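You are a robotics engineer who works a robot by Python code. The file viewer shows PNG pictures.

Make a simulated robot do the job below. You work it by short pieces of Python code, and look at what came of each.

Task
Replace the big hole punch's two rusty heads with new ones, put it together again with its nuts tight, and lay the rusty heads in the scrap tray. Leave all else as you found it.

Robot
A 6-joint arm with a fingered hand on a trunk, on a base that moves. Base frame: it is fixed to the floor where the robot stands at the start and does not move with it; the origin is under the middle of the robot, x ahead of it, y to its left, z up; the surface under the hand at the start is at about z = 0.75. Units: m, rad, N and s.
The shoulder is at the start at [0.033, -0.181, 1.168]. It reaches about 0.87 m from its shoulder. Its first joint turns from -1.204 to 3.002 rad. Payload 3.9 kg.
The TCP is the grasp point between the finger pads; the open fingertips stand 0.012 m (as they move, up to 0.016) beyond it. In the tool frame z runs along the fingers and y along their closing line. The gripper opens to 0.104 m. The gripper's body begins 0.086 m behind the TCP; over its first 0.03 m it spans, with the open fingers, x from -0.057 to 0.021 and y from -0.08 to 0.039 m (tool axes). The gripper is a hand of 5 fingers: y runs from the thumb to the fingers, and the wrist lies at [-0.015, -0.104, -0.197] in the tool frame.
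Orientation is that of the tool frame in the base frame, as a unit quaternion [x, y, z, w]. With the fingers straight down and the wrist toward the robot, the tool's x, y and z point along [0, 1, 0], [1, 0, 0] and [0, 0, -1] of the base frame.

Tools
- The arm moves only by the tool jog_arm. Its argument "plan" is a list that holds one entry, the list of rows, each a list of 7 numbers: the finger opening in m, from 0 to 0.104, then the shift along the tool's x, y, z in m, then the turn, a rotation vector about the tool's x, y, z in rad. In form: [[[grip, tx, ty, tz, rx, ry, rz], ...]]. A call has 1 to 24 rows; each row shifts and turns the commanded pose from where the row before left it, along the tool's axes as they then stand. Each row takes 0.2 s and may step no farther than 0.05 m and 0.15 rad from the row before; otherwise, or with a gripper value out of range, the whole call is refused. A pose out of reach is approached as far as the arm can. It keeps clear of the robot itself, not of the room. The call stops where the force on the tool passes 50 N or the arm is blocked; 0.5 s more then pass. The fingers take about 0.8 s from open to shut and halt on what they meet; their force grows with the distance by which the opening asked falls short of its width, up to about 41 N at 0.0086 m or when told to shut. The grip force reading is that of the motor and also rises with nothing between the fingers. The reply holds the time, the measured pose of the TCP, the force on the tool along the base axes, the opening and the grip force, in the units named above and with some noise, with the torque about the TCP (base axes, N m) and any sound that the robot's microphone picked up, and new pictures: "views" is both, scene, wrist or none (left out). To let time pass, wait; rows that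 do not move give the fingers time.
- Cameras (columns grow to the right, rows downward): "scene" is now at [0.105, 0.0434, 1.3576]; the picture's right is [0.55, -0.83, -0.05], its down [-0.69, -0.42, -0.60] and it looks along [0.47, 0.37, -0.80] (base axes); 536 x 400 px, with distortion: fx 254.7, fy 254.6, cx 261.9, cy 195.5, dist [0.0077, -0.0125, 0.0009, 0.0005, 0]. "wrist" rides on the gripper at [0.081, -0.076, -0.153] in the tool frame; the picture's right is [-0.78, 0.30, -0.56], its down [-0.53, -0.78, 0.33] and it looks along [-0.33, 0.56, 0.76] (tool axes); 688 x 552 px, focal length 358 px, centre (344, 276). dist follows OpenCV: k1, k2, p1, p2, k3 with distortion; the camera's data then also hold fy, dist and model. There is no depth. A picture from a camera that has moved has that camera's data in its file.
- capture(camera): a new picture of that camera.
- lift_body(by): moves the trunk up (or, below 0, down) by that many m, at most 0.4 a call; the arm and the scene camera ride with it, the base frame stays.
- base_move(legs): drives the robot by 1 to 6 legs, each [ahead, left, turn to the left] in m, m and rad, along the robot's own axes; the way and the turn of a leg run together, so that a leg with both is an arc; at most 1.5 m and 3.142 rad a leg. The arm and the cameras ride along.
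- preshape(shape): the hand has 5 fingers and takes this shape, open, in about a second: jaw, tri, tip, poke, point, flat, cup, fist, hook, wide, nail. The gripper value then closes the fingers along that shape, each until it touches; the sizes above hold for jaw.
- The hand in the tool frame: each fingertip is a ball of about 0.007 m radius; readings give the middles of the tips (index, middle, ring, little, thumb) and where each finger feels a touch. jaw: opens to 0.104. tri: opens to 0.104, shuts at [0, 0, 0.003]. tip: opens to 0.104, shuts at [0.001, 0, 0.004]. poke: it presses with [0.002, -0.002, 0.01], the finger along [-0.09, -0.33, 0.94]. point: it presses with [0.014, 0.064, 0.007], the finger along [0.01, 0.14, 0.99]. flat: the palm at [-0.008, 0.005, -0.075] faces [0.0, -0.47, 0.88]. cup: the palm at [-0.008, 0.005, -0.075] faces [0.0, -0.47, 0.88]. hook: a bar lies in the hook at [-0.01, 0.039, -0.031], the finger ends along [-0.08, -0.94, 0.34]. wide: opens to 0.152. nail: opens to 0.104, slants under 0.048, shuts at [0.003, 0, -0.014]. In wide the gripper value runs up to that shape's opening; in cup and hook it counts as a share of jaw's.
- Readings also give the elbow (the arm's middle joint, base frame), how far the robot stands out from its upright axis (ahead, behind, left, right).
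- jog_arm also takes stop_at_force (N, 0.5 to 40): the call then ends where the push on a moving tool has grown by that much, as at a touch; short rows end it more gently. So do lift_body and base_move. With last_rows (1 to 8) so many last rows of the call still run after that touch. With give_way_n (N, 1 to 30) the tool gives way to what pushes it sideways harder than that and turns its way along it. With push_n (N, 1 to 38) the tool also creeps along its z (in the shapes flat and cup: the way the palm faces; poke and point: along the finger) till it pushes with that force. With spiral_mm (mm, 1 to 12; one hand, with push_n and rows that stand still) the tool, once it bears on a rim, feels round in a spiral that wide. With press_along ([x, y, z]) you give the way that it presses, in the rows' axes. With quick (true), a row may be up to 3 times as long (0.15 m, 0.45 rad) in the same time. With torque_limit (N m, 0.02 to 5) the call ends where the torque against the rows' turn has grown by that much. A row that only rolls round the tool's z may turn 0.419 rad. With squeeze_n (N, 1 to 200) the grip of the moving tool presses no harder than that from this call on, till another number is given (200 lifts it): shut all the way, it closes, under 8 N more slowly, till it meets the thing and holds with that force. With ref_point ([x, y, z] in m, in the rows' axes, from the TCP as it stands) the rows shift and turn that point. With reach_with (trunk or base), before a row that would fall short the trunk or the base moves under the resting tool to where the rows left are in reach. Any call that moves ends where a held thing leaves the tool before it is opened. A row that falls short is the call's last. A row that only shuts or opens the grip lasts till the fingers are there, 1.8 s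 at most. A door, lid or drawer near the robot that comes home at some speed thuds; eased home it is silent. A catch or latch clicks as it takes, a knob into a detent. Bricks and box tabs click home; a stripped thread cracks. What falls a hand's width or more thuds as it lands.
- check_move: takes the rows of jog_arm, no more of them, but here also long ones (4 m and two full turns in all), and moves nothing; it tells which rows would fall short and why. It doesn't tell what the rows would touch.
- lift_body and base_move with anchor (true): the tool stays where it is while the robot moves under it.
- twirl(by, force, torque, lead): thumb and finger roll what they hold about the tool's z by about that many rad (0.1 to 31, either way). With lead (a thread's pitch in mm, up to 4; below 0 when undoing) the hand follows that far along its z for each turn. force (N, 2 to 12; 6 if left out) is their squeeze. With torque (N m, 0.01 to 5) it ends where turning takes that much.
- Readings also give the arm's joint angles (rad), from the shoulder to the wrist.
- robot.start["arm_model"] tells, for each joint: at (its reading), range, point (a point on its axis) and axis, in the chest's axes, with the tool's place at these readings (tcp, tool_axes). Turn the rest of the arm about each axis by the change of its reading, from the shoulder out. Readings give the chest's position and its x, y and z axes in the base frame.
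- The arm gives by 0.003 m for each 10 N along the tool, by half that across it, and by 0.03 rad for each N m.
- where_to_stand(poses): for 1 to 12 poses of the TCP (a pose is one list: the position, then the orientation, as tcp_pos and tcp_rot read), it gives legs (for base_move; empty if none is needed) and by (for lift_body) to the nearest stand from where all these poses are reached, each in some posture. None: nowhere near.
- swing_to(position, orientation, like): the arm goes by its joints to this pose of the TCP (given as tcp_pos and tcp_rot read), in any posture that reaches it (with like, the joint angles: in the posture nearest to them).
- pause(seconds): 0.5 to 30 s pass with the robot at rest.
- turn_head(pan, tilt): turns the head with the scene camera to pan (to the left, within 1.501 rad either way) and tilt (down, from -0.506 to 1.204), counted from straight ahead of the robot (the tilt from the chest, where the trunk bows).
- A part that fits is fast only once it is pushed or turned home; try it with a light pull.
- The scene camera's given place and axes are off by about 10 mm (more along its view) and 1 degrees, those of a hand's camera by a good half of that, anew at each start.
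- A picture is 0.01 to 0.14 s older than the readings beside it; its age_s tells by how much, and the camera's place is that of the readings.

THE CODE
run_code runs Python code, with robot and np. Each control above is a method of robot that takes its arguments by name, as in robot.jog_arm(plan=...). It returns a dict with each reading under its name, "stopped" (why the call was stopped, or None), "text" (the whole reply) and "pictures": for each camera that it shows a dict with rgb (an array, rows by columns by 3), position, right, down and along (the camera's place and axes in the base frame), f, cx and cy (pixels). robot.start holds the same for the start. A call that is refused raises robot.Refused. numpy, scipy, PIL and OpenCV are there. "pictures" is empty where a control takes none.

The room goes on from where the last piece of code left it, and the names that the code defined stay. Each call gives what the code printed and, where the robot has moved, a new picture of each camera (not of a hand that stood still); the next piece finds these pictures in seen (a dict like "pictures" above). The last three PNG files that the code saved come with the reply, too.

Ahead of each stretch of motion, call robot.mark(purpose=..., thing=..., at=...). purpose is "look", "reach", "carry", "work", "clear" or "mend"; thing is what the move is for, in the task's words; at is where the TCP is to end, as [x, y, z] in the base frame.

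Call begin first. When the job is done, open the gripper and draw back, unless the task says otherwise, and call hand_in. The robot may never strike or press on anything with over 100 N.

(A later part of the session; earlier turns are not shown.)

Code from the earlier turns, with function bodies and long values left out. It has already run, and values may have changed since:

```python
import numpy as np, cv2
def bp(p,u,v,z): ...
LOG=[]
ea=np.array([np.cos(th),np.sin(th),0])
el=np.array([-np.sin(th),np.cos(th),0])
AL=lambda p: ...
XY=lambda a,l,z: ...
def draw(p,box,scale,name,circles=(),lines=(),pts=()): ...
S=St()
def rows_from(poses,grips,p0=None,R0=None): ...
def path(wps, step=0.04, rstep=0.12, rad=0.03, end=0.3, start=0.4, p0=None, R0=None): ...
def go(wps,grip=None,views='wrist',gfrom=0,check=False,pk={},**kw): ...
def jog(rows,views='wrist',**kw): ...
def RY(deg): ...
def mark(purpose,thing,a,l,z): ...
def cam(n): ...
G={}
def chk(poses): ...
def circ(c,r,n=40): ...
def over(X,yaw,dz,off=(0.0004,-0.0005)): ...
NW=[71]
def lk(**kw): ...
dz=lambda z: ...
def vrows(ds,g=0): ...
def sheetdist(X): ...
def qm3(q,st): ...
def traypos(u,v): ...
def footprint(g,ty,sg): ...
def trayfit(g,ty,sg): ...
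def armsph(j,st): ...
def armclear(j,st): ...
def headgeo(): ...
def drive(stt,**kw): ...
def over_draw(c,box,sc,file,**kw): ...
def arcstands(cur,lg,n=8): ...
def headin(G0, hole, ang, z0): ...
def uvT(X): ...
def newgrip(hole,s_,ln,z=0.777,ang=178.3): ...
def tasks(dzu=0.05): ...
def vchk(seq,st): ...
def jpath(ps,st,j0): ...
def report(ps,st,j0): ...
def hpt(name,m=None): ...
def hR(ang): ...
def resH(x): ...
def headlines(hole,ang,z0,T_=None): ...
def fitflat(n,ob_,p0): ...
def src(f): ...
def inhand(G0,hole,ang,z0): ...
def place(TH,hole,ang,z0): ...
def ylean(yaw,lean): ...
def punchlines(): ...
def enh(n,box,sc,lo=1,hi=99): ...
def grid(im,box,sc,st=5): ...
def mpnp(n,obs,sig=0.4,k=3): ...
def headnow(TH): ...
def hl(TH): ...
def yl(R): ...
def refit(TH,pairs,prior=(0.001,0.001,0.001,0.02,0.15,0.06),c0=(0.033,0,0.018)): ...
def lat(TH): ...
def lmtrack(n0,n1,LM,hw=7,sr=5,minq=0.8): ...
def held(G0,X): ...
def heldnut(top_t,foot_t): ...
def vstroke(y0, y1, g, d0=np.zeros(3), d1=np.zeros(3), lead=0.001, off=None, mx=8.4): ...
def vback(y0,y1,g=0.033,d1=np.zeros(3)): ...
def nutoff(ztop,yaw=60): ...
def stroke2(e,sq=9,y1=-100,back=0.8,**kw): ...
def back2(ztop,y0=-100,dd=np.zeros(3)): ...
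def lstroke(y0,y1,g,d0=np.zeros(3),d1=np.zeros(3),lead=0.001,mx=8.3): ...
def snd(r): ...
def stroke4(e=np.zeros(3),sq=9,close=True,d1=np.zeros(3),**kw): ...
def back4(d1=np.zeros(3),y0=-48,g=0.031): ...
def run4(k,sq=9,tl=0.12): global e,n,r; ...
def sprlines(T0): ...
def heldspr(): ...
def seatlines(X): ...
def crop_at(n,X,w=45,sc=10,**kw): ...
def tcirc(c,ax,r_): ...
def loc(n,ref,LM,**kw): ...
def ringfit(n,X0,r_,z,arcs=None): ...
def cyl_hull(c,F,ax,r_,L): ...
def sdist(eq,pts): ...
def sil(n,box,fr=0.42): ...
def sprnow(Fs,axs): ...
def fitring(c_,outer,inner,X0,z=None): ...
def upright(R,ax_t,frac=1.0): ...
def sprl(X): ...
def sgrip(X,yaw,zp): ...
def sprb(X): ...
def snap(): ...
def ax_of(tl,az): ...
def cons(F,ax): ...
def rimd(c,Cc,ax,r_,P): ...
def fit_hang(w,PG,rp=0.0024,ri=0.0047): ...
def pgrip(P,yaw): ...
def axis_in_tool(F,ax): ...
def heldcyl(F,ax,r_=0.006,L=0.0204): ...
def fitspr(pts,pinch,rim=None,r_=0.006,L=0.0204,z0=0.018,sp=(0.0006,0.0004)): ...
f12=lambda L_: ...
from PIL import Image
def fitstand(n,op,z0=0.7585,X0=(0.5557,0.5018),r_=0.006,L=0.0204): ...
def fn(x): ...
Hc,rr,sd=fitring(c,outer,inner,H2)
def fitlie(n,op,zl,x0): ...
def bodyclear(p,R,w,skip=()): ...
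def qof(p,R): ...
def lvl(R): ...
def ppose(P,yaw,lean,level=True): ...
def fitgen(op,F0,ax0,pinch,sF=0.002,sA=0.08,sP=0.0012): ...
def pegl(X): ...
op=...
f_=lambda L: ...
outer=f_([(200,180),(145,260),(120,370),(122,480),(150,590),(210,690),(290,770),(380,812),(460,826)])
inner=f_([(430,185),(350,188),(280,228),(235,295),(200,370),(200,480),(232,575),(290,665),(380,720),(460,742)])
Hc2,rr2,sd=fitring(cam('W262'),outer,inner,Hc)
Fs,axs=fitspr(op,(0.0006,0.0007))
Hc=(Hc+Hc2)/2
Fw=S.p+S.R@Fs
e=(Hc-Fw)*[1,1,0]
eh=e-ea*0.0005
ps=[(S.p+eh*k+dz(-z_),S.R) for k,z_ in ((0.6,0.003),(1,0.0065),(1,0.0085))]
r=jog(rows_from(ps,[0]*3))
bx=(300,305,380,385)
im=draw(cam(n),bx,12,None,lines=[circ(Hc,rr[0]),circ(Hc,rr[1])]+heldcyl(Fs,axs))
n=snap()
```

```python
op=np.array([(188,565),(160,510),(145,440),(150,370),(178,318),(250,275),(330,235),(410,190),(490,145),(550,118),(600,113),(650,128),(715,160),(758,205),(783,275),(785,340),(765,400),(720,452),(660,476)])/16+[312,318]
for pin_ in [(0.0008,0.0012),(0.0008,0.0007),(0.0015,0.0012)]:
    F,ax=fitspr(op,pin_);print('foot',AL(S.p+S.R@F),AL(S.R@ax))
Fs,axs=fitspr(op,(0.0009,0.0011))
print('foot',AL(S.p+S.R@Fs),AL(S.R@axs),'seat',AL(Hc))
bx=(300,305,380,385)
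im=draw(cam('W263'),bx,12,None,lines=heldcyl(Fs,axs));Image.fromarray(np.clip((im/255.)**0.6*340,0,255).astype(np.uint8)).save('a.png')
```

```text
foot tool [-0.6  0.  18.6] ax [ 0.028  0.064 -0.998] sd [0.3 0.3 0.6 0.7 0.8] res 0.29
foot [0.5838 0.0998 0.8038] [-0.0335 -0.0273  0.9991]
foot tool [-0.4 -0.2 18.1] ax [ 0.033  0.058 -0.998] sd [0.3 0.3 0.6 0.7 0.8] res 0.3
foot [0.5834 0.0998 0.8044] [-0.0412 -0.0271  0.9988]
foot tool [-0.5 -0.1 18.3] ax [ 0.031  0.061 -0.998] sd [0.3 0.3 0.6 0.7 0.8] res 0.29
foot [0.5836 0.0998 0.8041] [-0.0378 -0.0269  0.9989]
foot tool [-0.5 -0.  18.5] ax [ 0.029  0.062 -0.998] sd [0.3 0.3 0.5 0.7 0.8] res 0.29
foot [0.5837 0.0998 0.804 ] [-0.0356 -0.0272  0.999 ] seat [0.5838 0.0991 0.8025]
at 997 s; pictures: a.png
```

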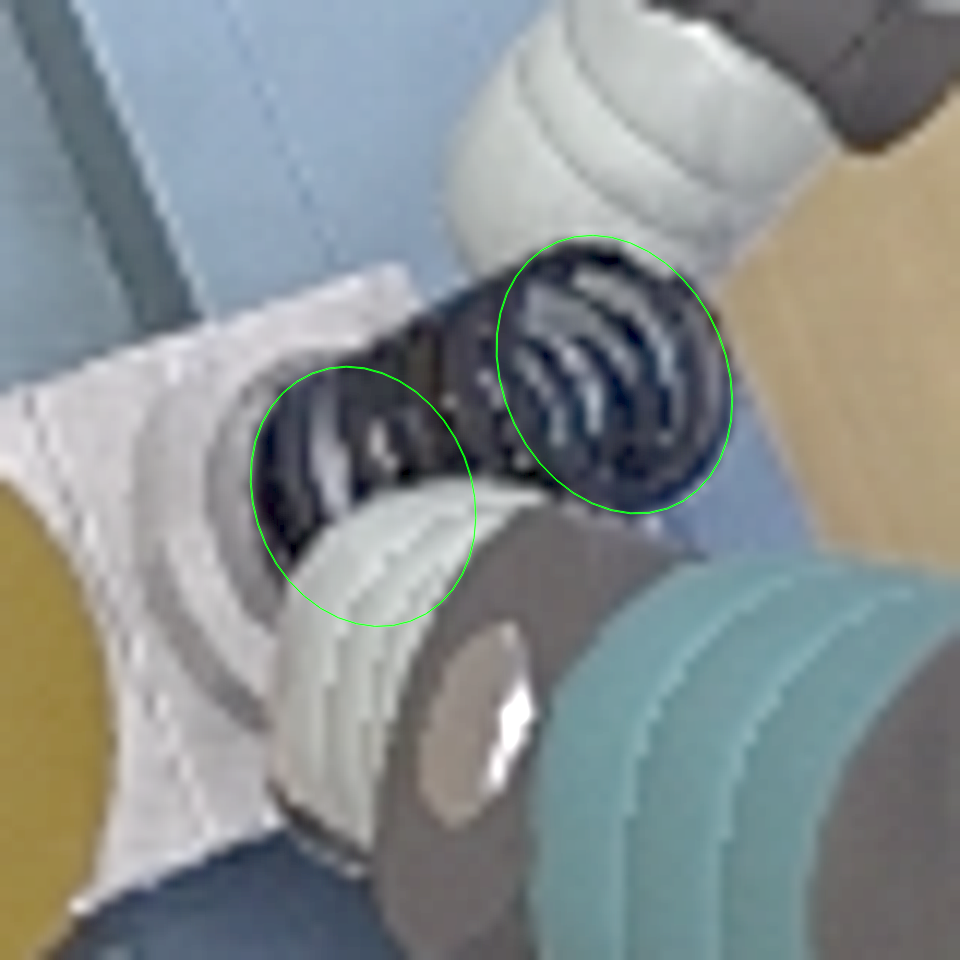

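```python
eh=el*-0.0006+ea*0.0001
ps=[(S.p+eh*k+dz(-z_),S.R) for k,z_ in ((1,0.001),(1,0.002),(1,0.003))]+[(S.p+eh+dz(-0.003),S.R)]*3
r=jog(rows_from(ps,[0]*len(ps)))
_=lk();n='W%d'%(NW[0]-1);print(n, r['fingertips'])
print('foot',AL(S.p+S.R@Fs),AL(S.R@axs),'seat',AL(Hc))
bx=(300,305,380,385)
im=draw(cam(n),bx,12,None,lines=[circ(Hc,rr[0]),circ(Hc,rr[1])]+heldcyl(Fs,axs));Image.fromarray(np.clip((im/255.)**0.6*340,0,255).astype(np.uint8)).save('a.png')
Image.fromarray(np.array(grid(enh(n,(312,318,372,365),16,0.5,75),(312,318,372,365),16))).save('b.png')
```

```text
t 998.0 stop None | al [0.5815 0.0985 0.8185] d [ 0.6 -0.9  1.5] yaw 44.8 tilt [0.059 0.091] F [ 0.4 -0.4 -0.1] T [0.   0.01 0.  ] w 0.0067 gf 2.8 q [0.403, 0.831, 0.0, 1.206, 1.358, -1.199, -0.918]
   > mean force: [0.21, -0.58, 0.08]
   > touch: [[0.0002, 0.0066, 0.0048], -, -, -, [0.0013, -0.0053, 0.0038]]
  look W265 6 pts; perr [0.6 0.  0.3] [ 0.6 -0.5  0.7] hand [0.5825 0.0979 0.8196] tilt [0.0593 0.0915] yaw 44.85
W265 [[0.0014, 0.0121, 0.0037], [-0.0076, -0.0028, -0.052], [-0.0249, -0.0068, -0.0605], [-0.0353, -0.0064, -0.0666], [-0.0006, -0.0113, 0.0037]]
foot [0.5839 0.0992 0.8012] [-0.0357 -0.0269  0.999 ] seat [0.5838 0.0991 0.8025]
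at 998 s; pictures: scene, wrist, a.png, b.png
```

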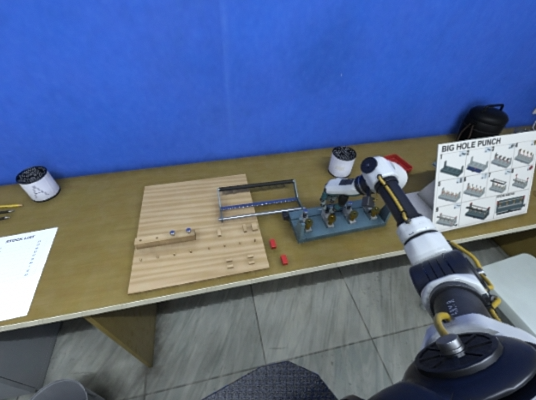

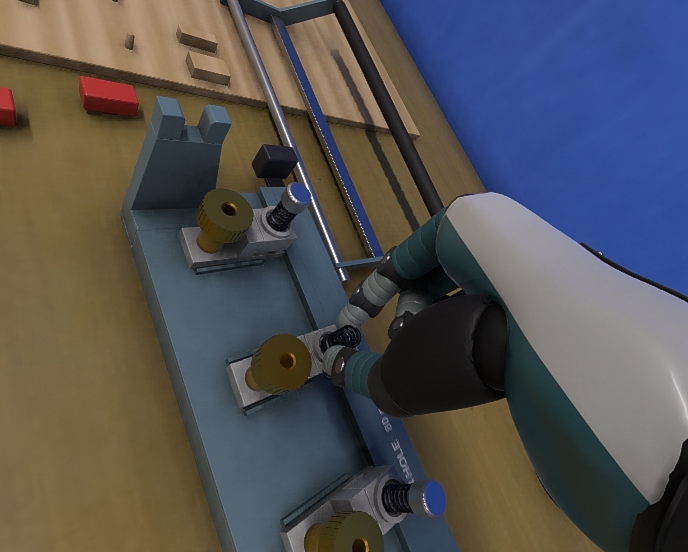

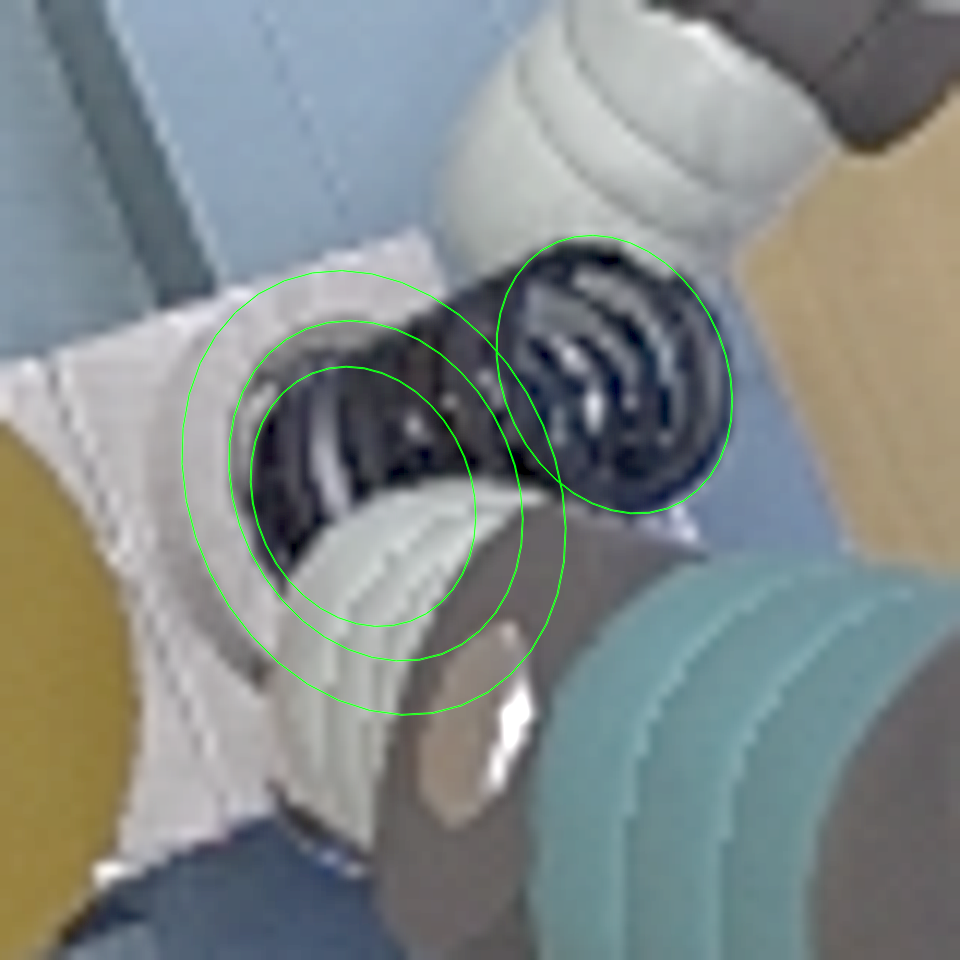

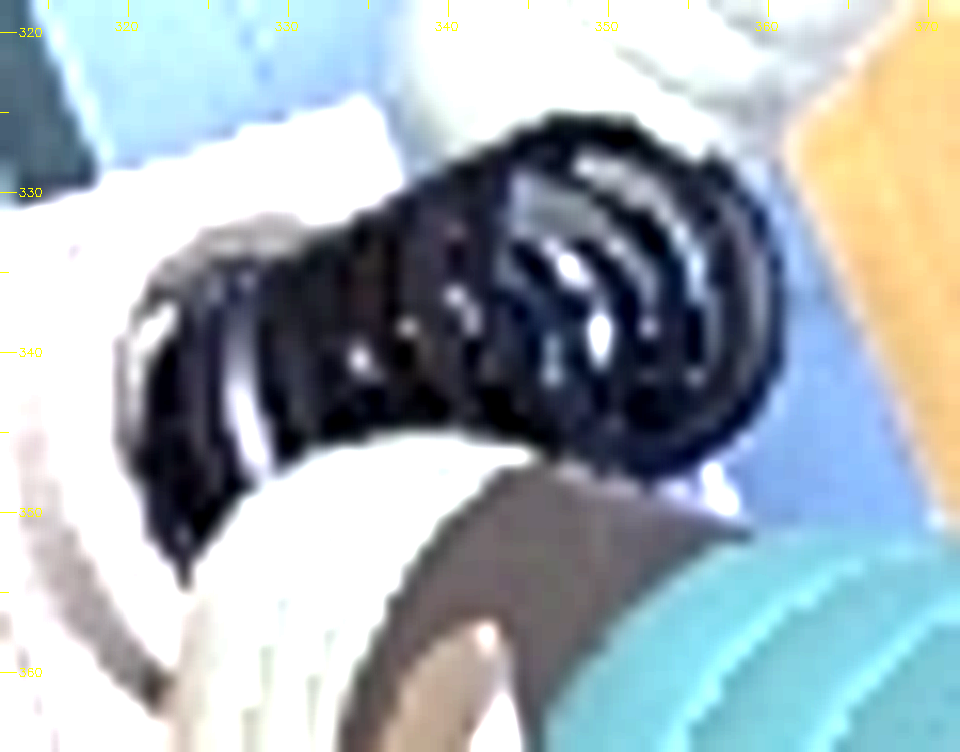

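```python
r=jog(vrows([-0.0006,0,0,0]),squeeze_n=1.5)
_=lk();n='W%d'%(NW[0]-1);print(n, r['fingertips'])
print('foot',AL(S.p+S.R@Fs),AL(S.R@axs),'seat',AL(Hc))
bx=(300,305,380,385)
im=draw(cam(n),bx,12,None,lines=[circ(Hc,rr[0]),circ(Hc,rr[1])]+heldcyl(Fs,axs));Image.fromarray(np.clip((im/255.)**0.6*340,0,255).astype(np.uint8)).save('a.png')
```

```text
t 999.3 stop None | al [0.5816 0.0988 0.8172] d [ 0.9 -0.5 -0.2] yaw 44.8 tilt [0.06  0.092] F [0.5 0.6 0.1] T [ 0.03 -0.01  0.02] w 0.0093 gf 1.3 q [0.403, 0.829, 0.0, 1.203, 1.358, -1.197, -0.922]
   > mean force: [-0.04, -0.19, 0.22]
   > touch: [[-0.0003, 0.0066, 0.004], -, -, -, [0.0011, -0.0048, 0.0031]]
  look W266 7 pts; perr [ 0.5 -0.3  0.8] [ 0.7 -0.4  1.4] hand [0.5824 0.0979 0.8183] tilt [0.0592 0.0919] yaw 44.89
W266 [[0.0014, 0.0121, 0.0037], [-0.0083, -0.0027, -0.0511], [-0.0247, -0.0067, -0.0588], [-0.0356, -0.0069, -0.0651], [0.0008, -0.012, 0.0029]]
foot [0.5839 0.0992 0.7999] [-0.0357 -0.0272  0.999 ] seat [0.5838 0.0991 0.8025]
at 999 s; pictures: scene, wrist, a.png
```

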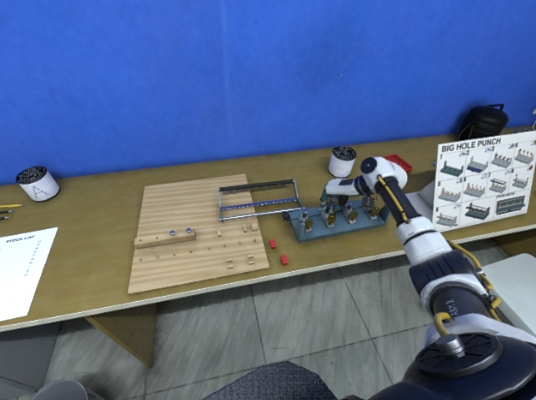

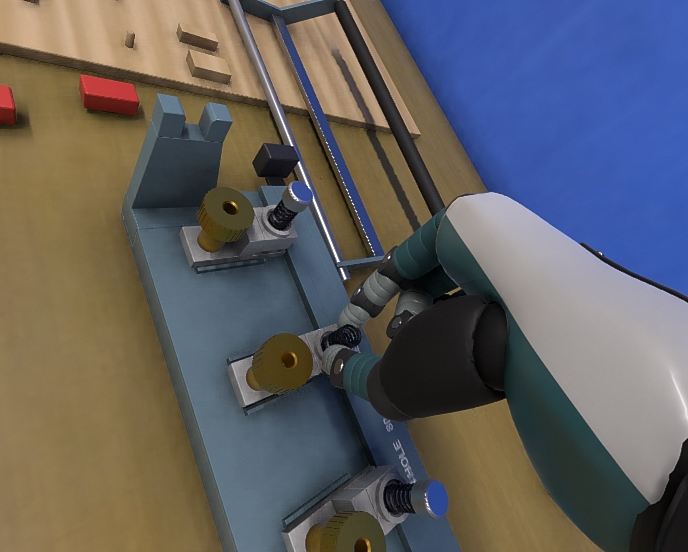

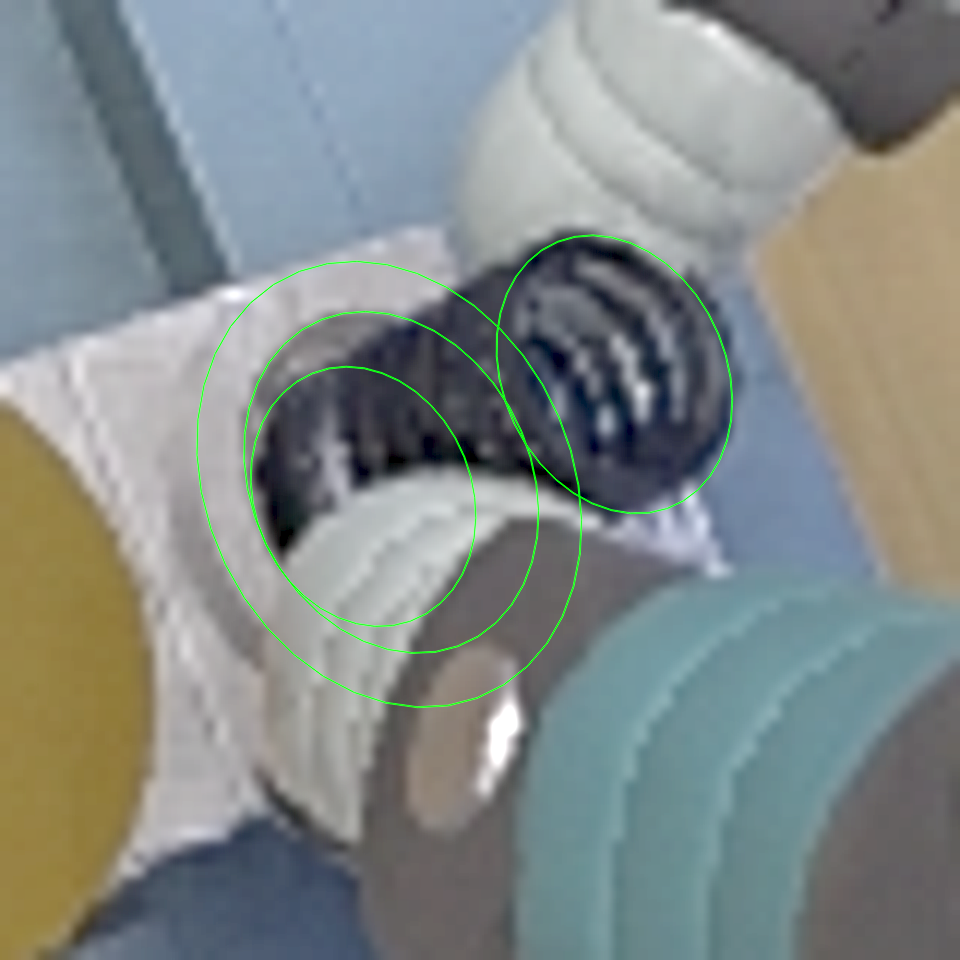

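```python
mark('clear','spring of head 2',0.5824,0.0979,0.8183)
r=jog([[0.014,0,0,0,0,0,0],[0.020,0,0,0,0,0,0]])
_=lk();n='W%d'%(NW[0]-1);print(n, r['fingertips'])
bx=(300,305,380,385)
im=draw(cam(n),bx,12,None,lines=[circ(Hc,rr[0]),circ(Hc*[1,1,0]+dz(0.8003),0.006),circ(Hc*[1,1,0]+dz(0.8207),0.006)]);Image.fromarray(np.clip((im/255.)**0.6*340,0,255).astype(np.uint8)).save('b.png')
```

```text
t 1000.6 stop None | al [0.5819 0.0979 0.8186] d [ 0.5  0.2 -1.4] yaw 44.9 tilt [0.061 0.09 ] F [ 0.1 -0.5  0.4] T [-0.02 -0.    0.02] w 0.0176 gf 0.1 q [0.405, 0.831, 0.0, 1.203, 1.358, -1.199, -0.922]
   > mean force: [0.11, 0.05, 0.06]
  look W267 6 pts; perr [0.4 0.1 0.1] [ 1.  -0.4  1.8] hand [0.5824 0.0977 0.8182] tilt [0.0595 0.0916] yaw 44.92
W267 [[-0.0001, 0.0157, 0.0041], [-0.0095, -0.0026, -0.0472], [-0.0243, -0.0064, -0.0555], [-0.0357, -0.0082, -0.0616], [-0.0006, -0.0171, 0.0025]]
at 1001 s; pictures: scene, wrist, b.png
```

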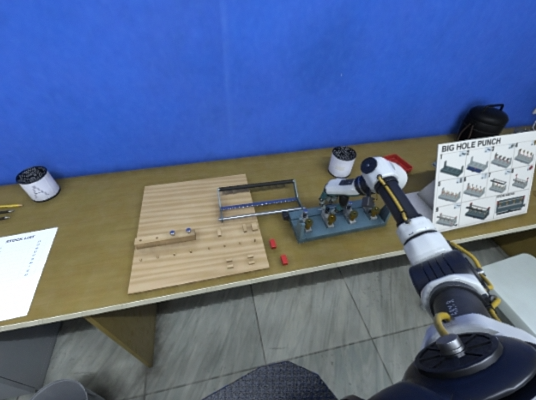

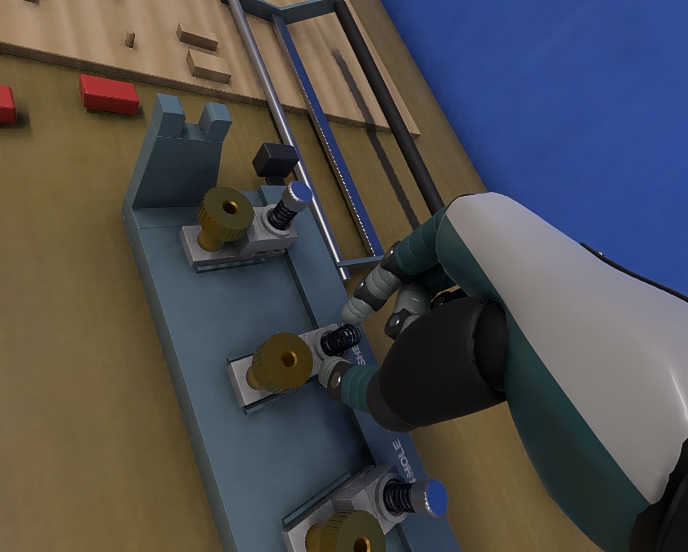

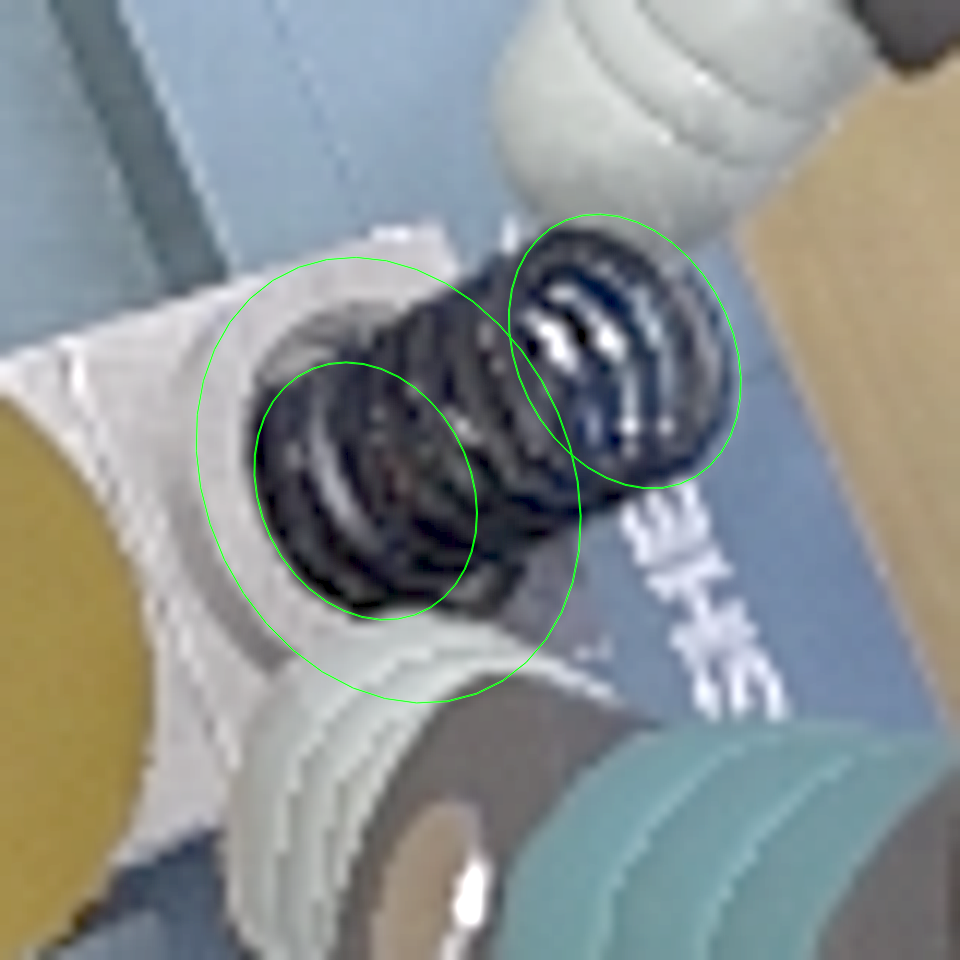

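```python
G['spr2_seat']=(S.p.copy(),S.R.copy())
gp=G['pin2_park'];print(AL(gp[0]),yl(gp[1]),AL(gp[1][:,2]))
hp=(XY(0.6137,0.5567,0.822),RY(52))
wps=[(S.p+dz(0.05),S.R),(XY(0.592,0.20,0.882),RY(47)),(XY(0.61,0.53,0.86),RY(52)),hp]
pk=dict(step=0.04,rstep=0.14,rad=0.025,start=0.25,end=0.25)
ps=[(S.p,S.R)]+path(wps,**pk);print(len(ps),[AL(p_) for p_,_ in ps[:5]],min(bodyclear(p_,R_,0.027)[0] for p_,R_ in ps[1:]));print(chk(ps)['text'][:40])
mark('reach','pin of head 2',0.6137,0.5567,0.8005)
r=jog(rows_from(ps,[0.026]*len(ps)))
_=lk();n='W%d'%(NW[0]-1);print(n, r['fingertips'])
def pinl(X): return [circ(X,0.007),circ(X-dz(0.008),0.007)]
P2=XY(0.613,0.556,0.8015)
im,b=crop_at(n,P2,w=40,sc=12,lines=pinl(P2));Image.fromarray(im).save('a.png');print(b)
```

```text
[0.6145 0.5574 0.8003] (np.float64(52.1), np.float64(-0.3)) [-0.0057  0.0016 -1.    ]
18 [array([0.5824, 0.0977, 0.8182]), array([0.5824, 0.0977, 0.8275]), array([0.5824, 0.0977, 0.8461]), array([0.5837, 0.1113, 0.8685]), array([0.5871, 0.1476, 0.875 ])] (6.8, 'nut2', 'T')
every row is in reach
fingertips at the 
t 1004.9 stop None | al [0.616  0.5556 0.8211] d [-0.7  1.5  0.4] yaw 51.9 tilt [ 0.001 -0.001] F [-0.2 -0.9 -0.1] T [-0.04 -0.01  0.  ] w 0.0235 gf 0.0 q [0.712, -0.223, 0.0, 1.147, 0.18, -1.286, -0.609]
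  look W268 9 pts; perr [-0.4  0.7  0.9] [-0.4  0.2  0.2] hand [0.6153 0.5567 0.8222] tilt [ 0.0011 -0.0026] yaw 51.90
W268 [[-0.0005, 0.0192, 0.0039], [-0.0088, -0.0028, -0.0475], [-0.0243, -0.0064, -0.0555], [-0.0357, -0.0082, -0.0616], [0.0002, -0.0212, 0.0022]]
(284, 308, 364, 388)
at 1005 s; pictures: scene, wrist, a.png
```

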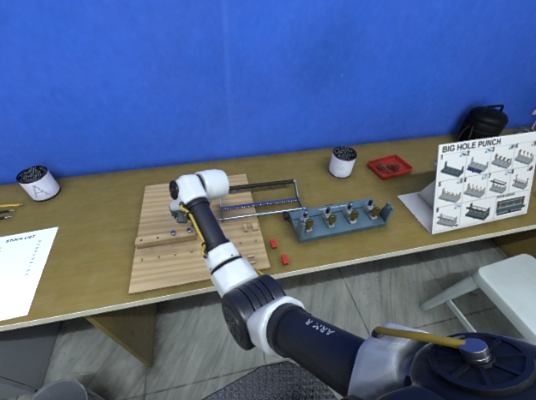

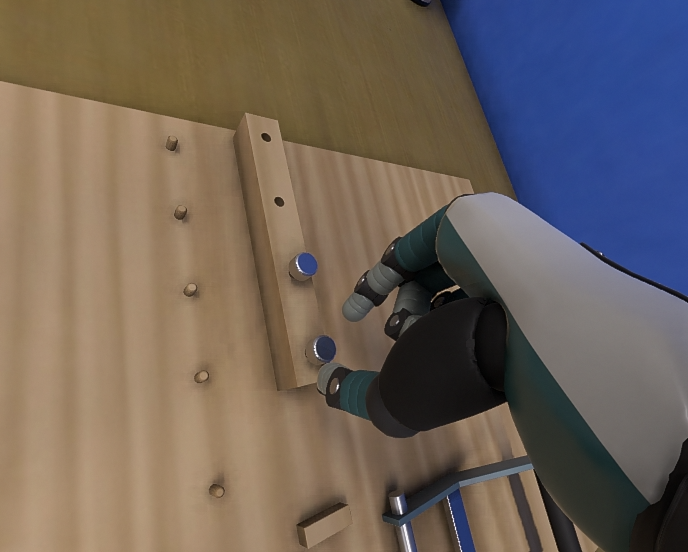

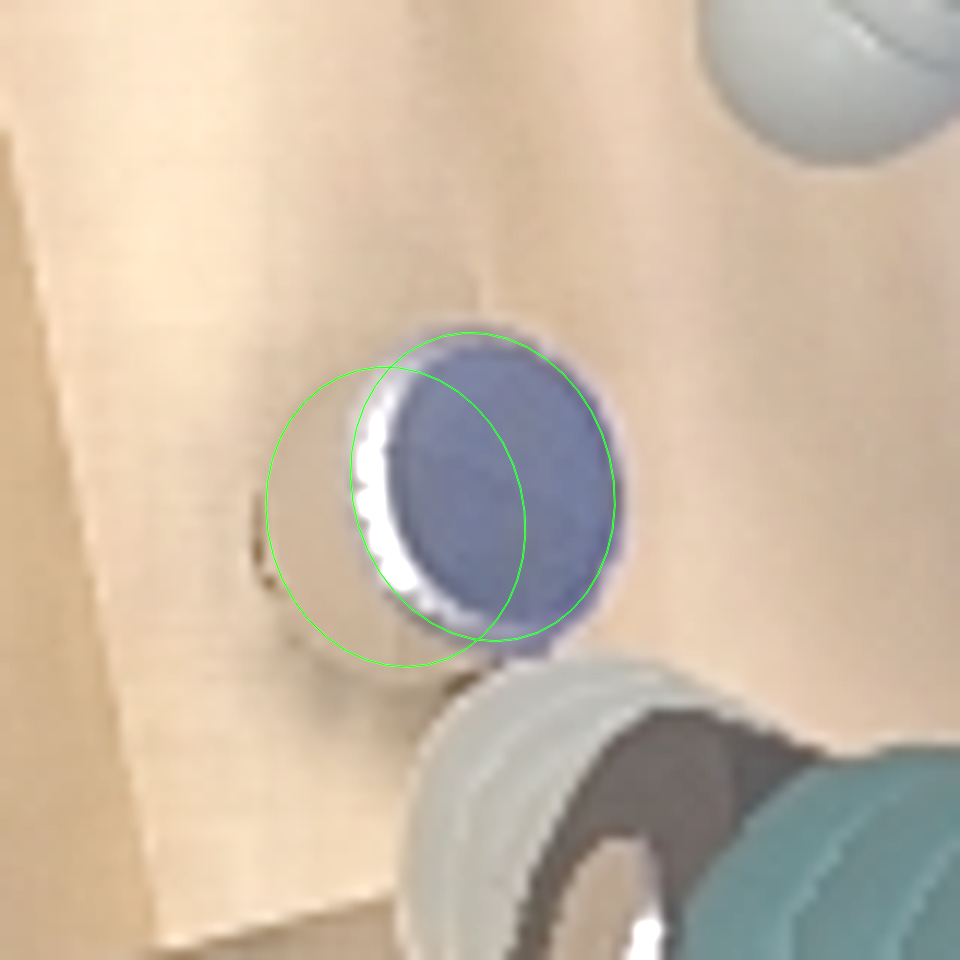

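```python
P2=bp(cam('W268'),284+501/12,308+486/12,0.802);print(AL(P2))
tp=over(P2*[1,1,0],52,0.801,off=(0.0004,-0.0003));print(AL(tp[0]),AL(tp[0]-S.p))
e=(tp[0]-S.p);eh=e*[1,1,0]*0.9
ps=[(S.p+eh*k+dz(e[2]*z_),S.R) for k,z_ in ((0.7,0.25),(1,0.6),(1,0.87),(1,1))]
r=jog(rows_from(ps,[0.026]*len(ps)),stop_at_force=3)
_=lk();n='W%d'%(NW[0]-1);print(n, r['fingertips'])
print('in tool',(S.R.T@(P2-dz(0.004)-S.p)*1000).round(1))
im,b=crop_at(n,P2,w=40,sc=12,lines=pinl(P2));Image.fromarray(im).save('a.png');print(b)
```

```text
[0.6135 0.5558 0.802 ]
[0.614  0.5557 0.801 ] [-0.0013 -0.001  -0.0212]
t 1006.2 stop None | al [0.6156 0.5547 0.8009] d [-3.2  0.4  0.4] yaw 51.8 tilt [ 0.002 -0.001] F [ 0.4  0.5 -0.1] T [-0.01 -0.01  0.04] w 0.0235 gf 0.0 q [0.702, -0.216, 0.0, 1.1, 0.19, -1.23, -0.625]
  look W269 9 pts; perr [-0.1  0.9  0.2] [-1.2  0.1  0.1] hand [0.614  0.5558 0.8015] tilt [ 0.0018 -0.0022] yaw 51.86
W269 [[-0.0005, 0.0192, 0.0039], [-0.0088, -0.0028, -0.0475], [-0.0243, -0.0064, -0.0555], [-0.0357, -0.0082, -0.0616], [0.0002, -0.0212, 0.0022]]
in tool [ 0.4 -0.3  3.5]
(308, 298, 388, 378)
at 1006 s; pictures: scene, wrist, a.png
```

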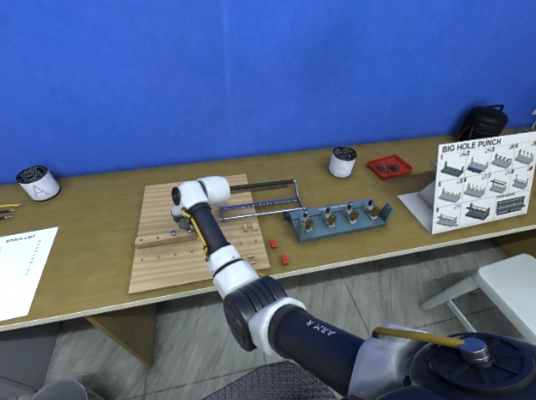

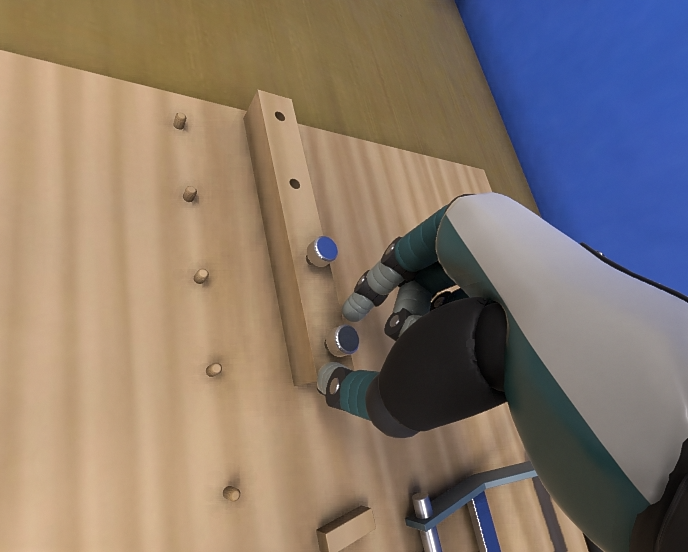

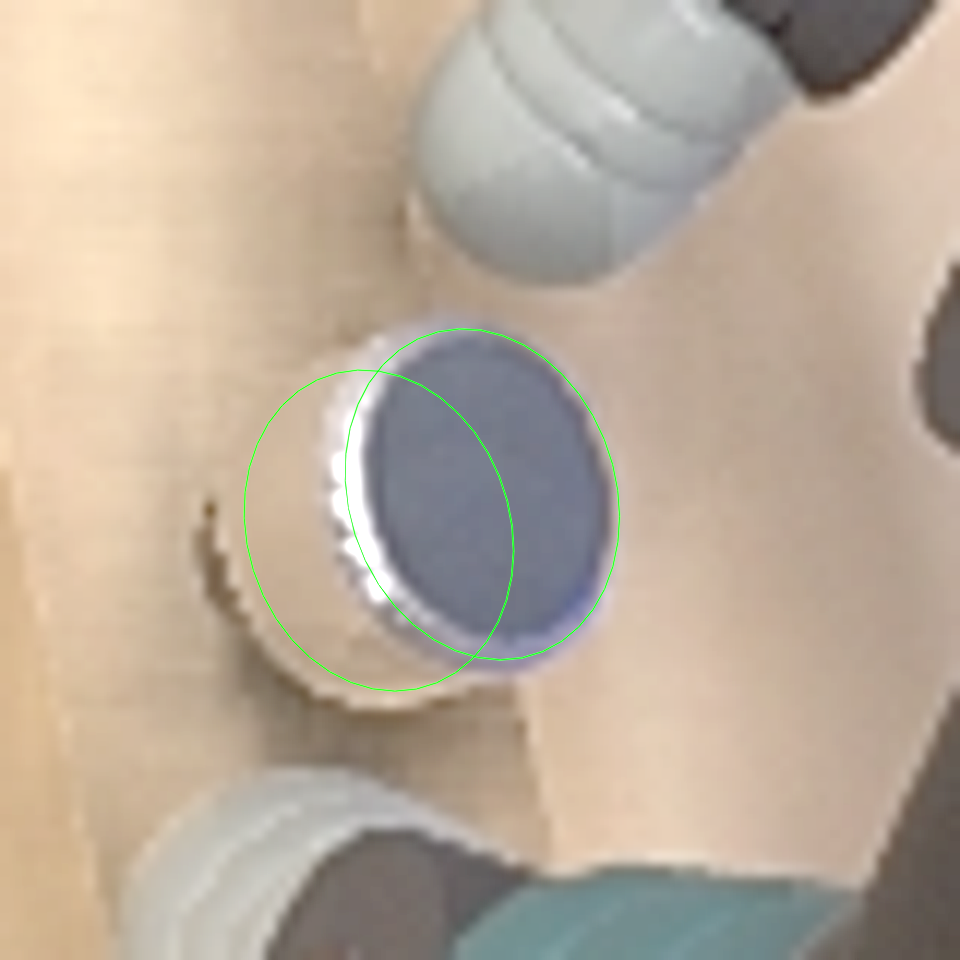

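```python
r=jog([[0,0,0,0,0,0,0]],squeeze_n=6)
_=lk();n='W%d'%(NW[0]-1);print(n, r['fingertips'])
im,b=crop_at(n,P2,w=40,sc=12,lines=pinl(P2));Image.fromarray(im).save('a.png');print(b)
for i,(t,r_) in enumerate(LOG[:75]):
    if 66<r_['clock']<125:
        tch=[l for l in r_['text'].split('\n') if l.startswith('touch')]
        print(r_['clock'],AL(r_['tcp_pos']),r_['grip_width'],r_['grip_force'],AL(r_['force']).round(1),tch[0][6:] if tch else '')
```

```text
t 1008.3 stop None | al [0.6147 0.5553 0.8   ] d [-2.7  0.2  0.9] yaw 51.9 tilt [ 0.001 -0.001] F [ 0.1 -1.2  0.7] T [-0.03 -0.01 -0.02] w 0.0108 gf 5.6 q [0.7, -0.218, 0.0, 1.1, 0.188, -1.229, -0.625]
   > mean force: [0.42, -0.51, 0.06]
   > touch: [[0.0025, 0.0076, 0.0051], -, -, -, [0.001, -0.007, 0.0032]]
  look W270 9 pts; perr [0.3 1.  0.7] [-0.8 -0.  -0.4] hand [0.6137 0.5562 0.801 ] tilt [ 0.0018 -0.002 ] yaw 51.85
W270 [[0.001, 0.0119, 0.0038], [-0.0079, -0.0022, -0.0575], [-0.0249, -0.0059, -0.0636], [-0.0368, -0.0064, -0.0702], [-0.0015, -0.0118, 0.0025]]
(309, 299, 389, 379)
67.3 [0.5847 0.0986 0.8754] 0.0232 0.0 [-0.2 -0.8 -0.5] 
68.2 [0.5849 0.0987 0.8755] 0.0965 0.0 [ 0.4 -0.2 -0.8] 
72.3 [0.5843 0.1021 0.8507] 0.0251 0.1 [ 0.4 -0.9 -0.7] 
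73.7 [0.5853 0.0987 0.827 ] 0.027 0.1 [-0.1 -0.5  0.1] 
75.2 [0.5855 0.0987 0.8273] 0.011 5.2 [ 0.3  0.8 -0.5]  [[0.0018, 0.006, 0.0038], -, -, -, [0.0017, -0.0097, 0.0037]]
77.6 [0.5836 0.0986 0.8759] 0.0103 5.3 [-0.1 -0.2  0.1]  [[0.0022, 0.0057, 0.0034], -, -, -, [0.0017, -0.0094, 0.0035]]
81.1 [0.6123 0.5558 0.8578] 0.0101 5.9 [ 0.7 -0.7  0.3]  [[0.0006, 0.0057, 0.0038], -, -, -, [0.0022, -0.0092, 0.0032]]
82.6 [0.6124 0.5572 0.8337] 0.0112 8.0 [-0.5  1.  -0.2]  [[0.0013, 0.006, 0.0039], -, -, -, [0.0021, -0.0095, 0.0025]]
84.1 [0.6142 0.5578 0.8215] 0.0112 7.7 [ 0.8  0.  -0.3]  [[0.0013, 0.0058, 0.0048], -, -, -, [0.0026, -0.0092, 0.0032]]
86.5 [0.6148 0.5575 0.8012] 0.0101 6.8 [ 0.1 -0.   1.3]  [[0.0015, 0.0069, 0.0034], -, -, -, [0.0027, -0.0089, 0.0027]]
88.0 [0.6151 0.5573 0.8013] 0.0263 0.2 [-0.2 -0.   0.5] 
92.1 [ 0.5822 -0.0615  0.8493] 0.0263 0.1 [ 0.6  0.3 -0.1] 
93.6 [ 0.5846 -0.0618  0.8295] 0.0263 0.0 [ 0.5 -0.2 -0.5] 
95.2 [ 0.5852 -0.0616  0.8291] 0.0084 12.0 [ 0.8 -0.2  0. ]  [[0.0008, 0.0061, 0.0034], -, -, -, [-0.0004, -0.0088, 0.0031]]
97.7 [ 0.5841 -0.0619  0.8766] 0.0083 11.7 [0.1 0.7 0.3]  [[0.0011, 0.0059, 0.0037], -, -, -, [0.0002, -0.0091, 0.003]]
102.0 [0.6117 0.6079 0.8349] 0.0077 12.0 [-0.2 -1.2  0.6]  [[0.0009, 0.0059, 0.0044], -, -, -, [0.0013, -0.0085, 0.0023]]
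103.6 [0.6168 0.6058 0.8224] 0.0077 12.1 [ 0.1  0.7 -0.3]  [[0.0004, 0.0059, 0.0036], -, -, -, [0.0009, -0.0084, 0.0035]]
106.0 [0.6166 0.6064 0.8014] 0.0083 12.1 [0.1 0.4 0.3]  [[0.0017, 0.0061, 0.004], -, -, -, [0.0019, -0.0077, 0.0025]]
107.3 [0.6149 0.6061 0.8009] 0.0237 0.1 [-0.6 -0.3  0.5] 
110.8 [0.5856 0.1004 0.8396] 0.0231 0.0 [-0.7  0.2  0.5] 
113.0 [0.5828 0.0982 0.819 ] 0.0231 0.1 [-0.4  0.2 -0.2] 
114.5 [0.5832 0.0977 0.8177] 0.0065 3.2 [0.  0.5 0.2]  [[-0.0001, 0.0048, 0.0054], -, -, -, [-0.0007, -0.0067, 0.003]]
116.4 [0.5822 0.0991 0.851 ] 0.0066 3.0 [-0.5  0.4  0.2]  [[0.0001, 0.0044, 0.0051], -, -, -, [-0.0006, -0.0067, 0.0031]]
119.6 [0.5497 0.5043 0.7957] 0.0057 3.2 [-0.7  0.3 -0.8]  [[-0.0001, 0.0035, 0.0052], -, -, -, [-0.0009, -0.0078, 0.0039]]
121.0 [0.5559 0.5033 0.7829] 0.0057 3.3 [-0.3  0.6 -0.5]  [[-0.001, 0.0041, 0.0046], -, -, -, [-0.0023, -0.0081, 0.0032]]
122.9 [0.556  0.5032 0.7769] 0.0061 4.7 [0.5 1.1 0.7]  [[-0.001, 0.0038, 0.0036], -, -, -, [-0.0026, -0.0082, 0.0032]]
124.2 [0.556  0.5032 0.7767] 0.0232 0.0 [ 0.6  0.  -0.8]
at 1008 s; pictures: scene, wrist, a.png
```

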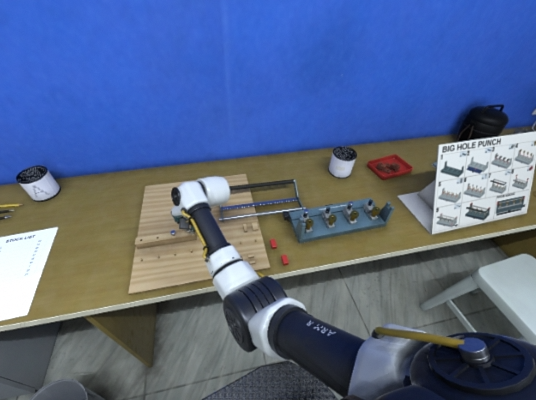

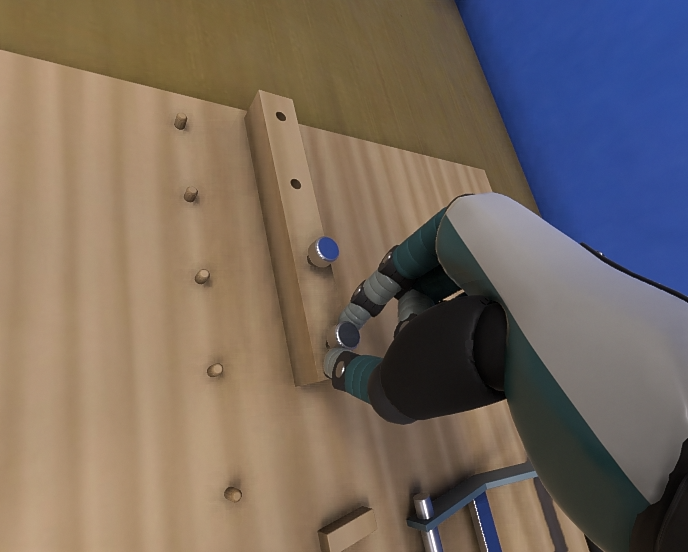

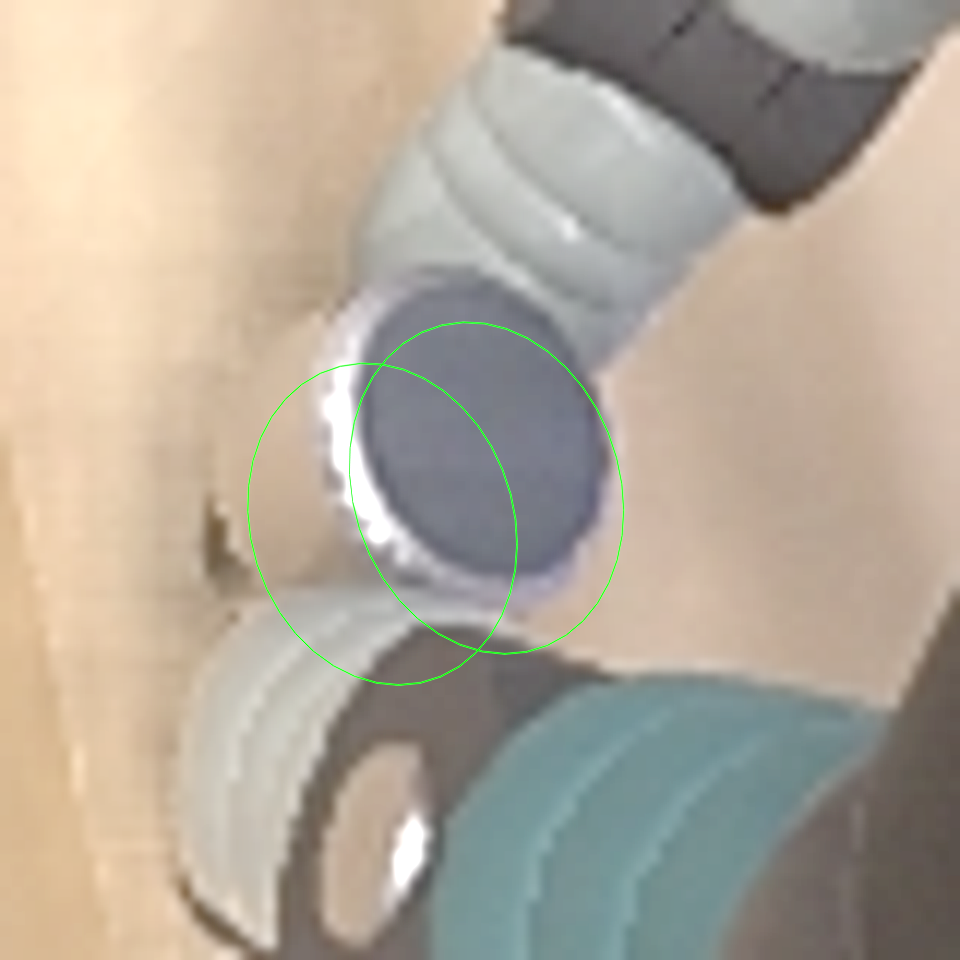

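```python
hp=(XY(0.5838,0.0995,0.878),RY(45))
wps=[(S.p+dz(0.062),S.R),(XY(0.605,0.40,0.888),RY(48)),(XY(0.592,0.16,0.892),RY(45)),hp]
pk=dict(step=0.035,rstep=0.14,rad=0.022,start=0.17,end=0.2)
ps=path(wps,**pk);print(len(ps),[AL(p_) for p_,_ in ps[:6]],[AL(p_) for p_,_ in ps[-5:]]);print(chk(ps)['text'][:40])
mark('carry','pin of head 2',0.5838,0.0995,0.828)
r=go(wps,pk=pk)
_=lk();n='W%d'%(NW[0]-1);print(n, r['fingertips'])
bx=(275,305,375,385)
im=draw(cam(n),bx,10,None,lines=[circ(Hc,rr[0]),circ(Hc*[1,1,0]+dz(0.8003),0.006),circ(Hc*[1,1,0]+dz(0.8207),0.006)]);Image.fromarray(np.clip((im/255.)**0.6*340,0,255).astype(np.uint8)).save('a.png')
bx=(290,310,370,375)
Image.fromarray(np.array(grid(enh(n,bx,13,0.5,99),bx,13))).save('b.png')
```

```text
20 [array([0.6137, 0.5562, 0.8066]), array([0.6137, 0.5562, 0.8179]), array([0.6137, 0.5562, 0.8348]), array([0.6135, 0.552 , 0.8566]), array([0.6121, 0.5271, 0.8676]), array([0.6102, 0.4944, 0.8729])] [array([0.5919, 0.164 , 0.891 ]), array([0.589 , 0.138 , 0.8869]), array([0.5864, 0.1187, 0.8825]), array([0.5847, 0.1059, 0.8795]), array([0.5838, 0.0995, 0.878 ])]
every row is in reach
fingertips at the 
t 1012.7 stop None | al [0.5826 0.0997 0.8784] d [ 0.9 -0.2 -1.6] yaw 45.0 tilt [-0.002  0.006] F [-0.2 -0.3 -0.9] T [-0.02 -0.   -0.01] w 0.0096 gf 6.0 q [0.452, 0.864, 0.0, 1.351, 1.241, -1.351, -0.738]
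   > touch: [[0.0016, 0.0078, 0.0039], -, -, -, [0.0028, -0.0063, 0.0033]]
  look W271 14 pts; perr [ 0.2  0.4 -0.6] [-0.4 -0.2  1.1] hand [0.5831 0.0998 0.8767] tilt [-0.0019  0.0055] yaw 45.05
W271 [[0.001, 0.0119, 0.0038], [-0.0079, -0.0022, -0.0575], [-0.0259, -0.0046, -0.0656], [-0.0376, -0.0059, -0.0711], [0.0007, -0.013, 0.003]]
at 1013 s; pictures: scene, wrist, a.png, b.png
```

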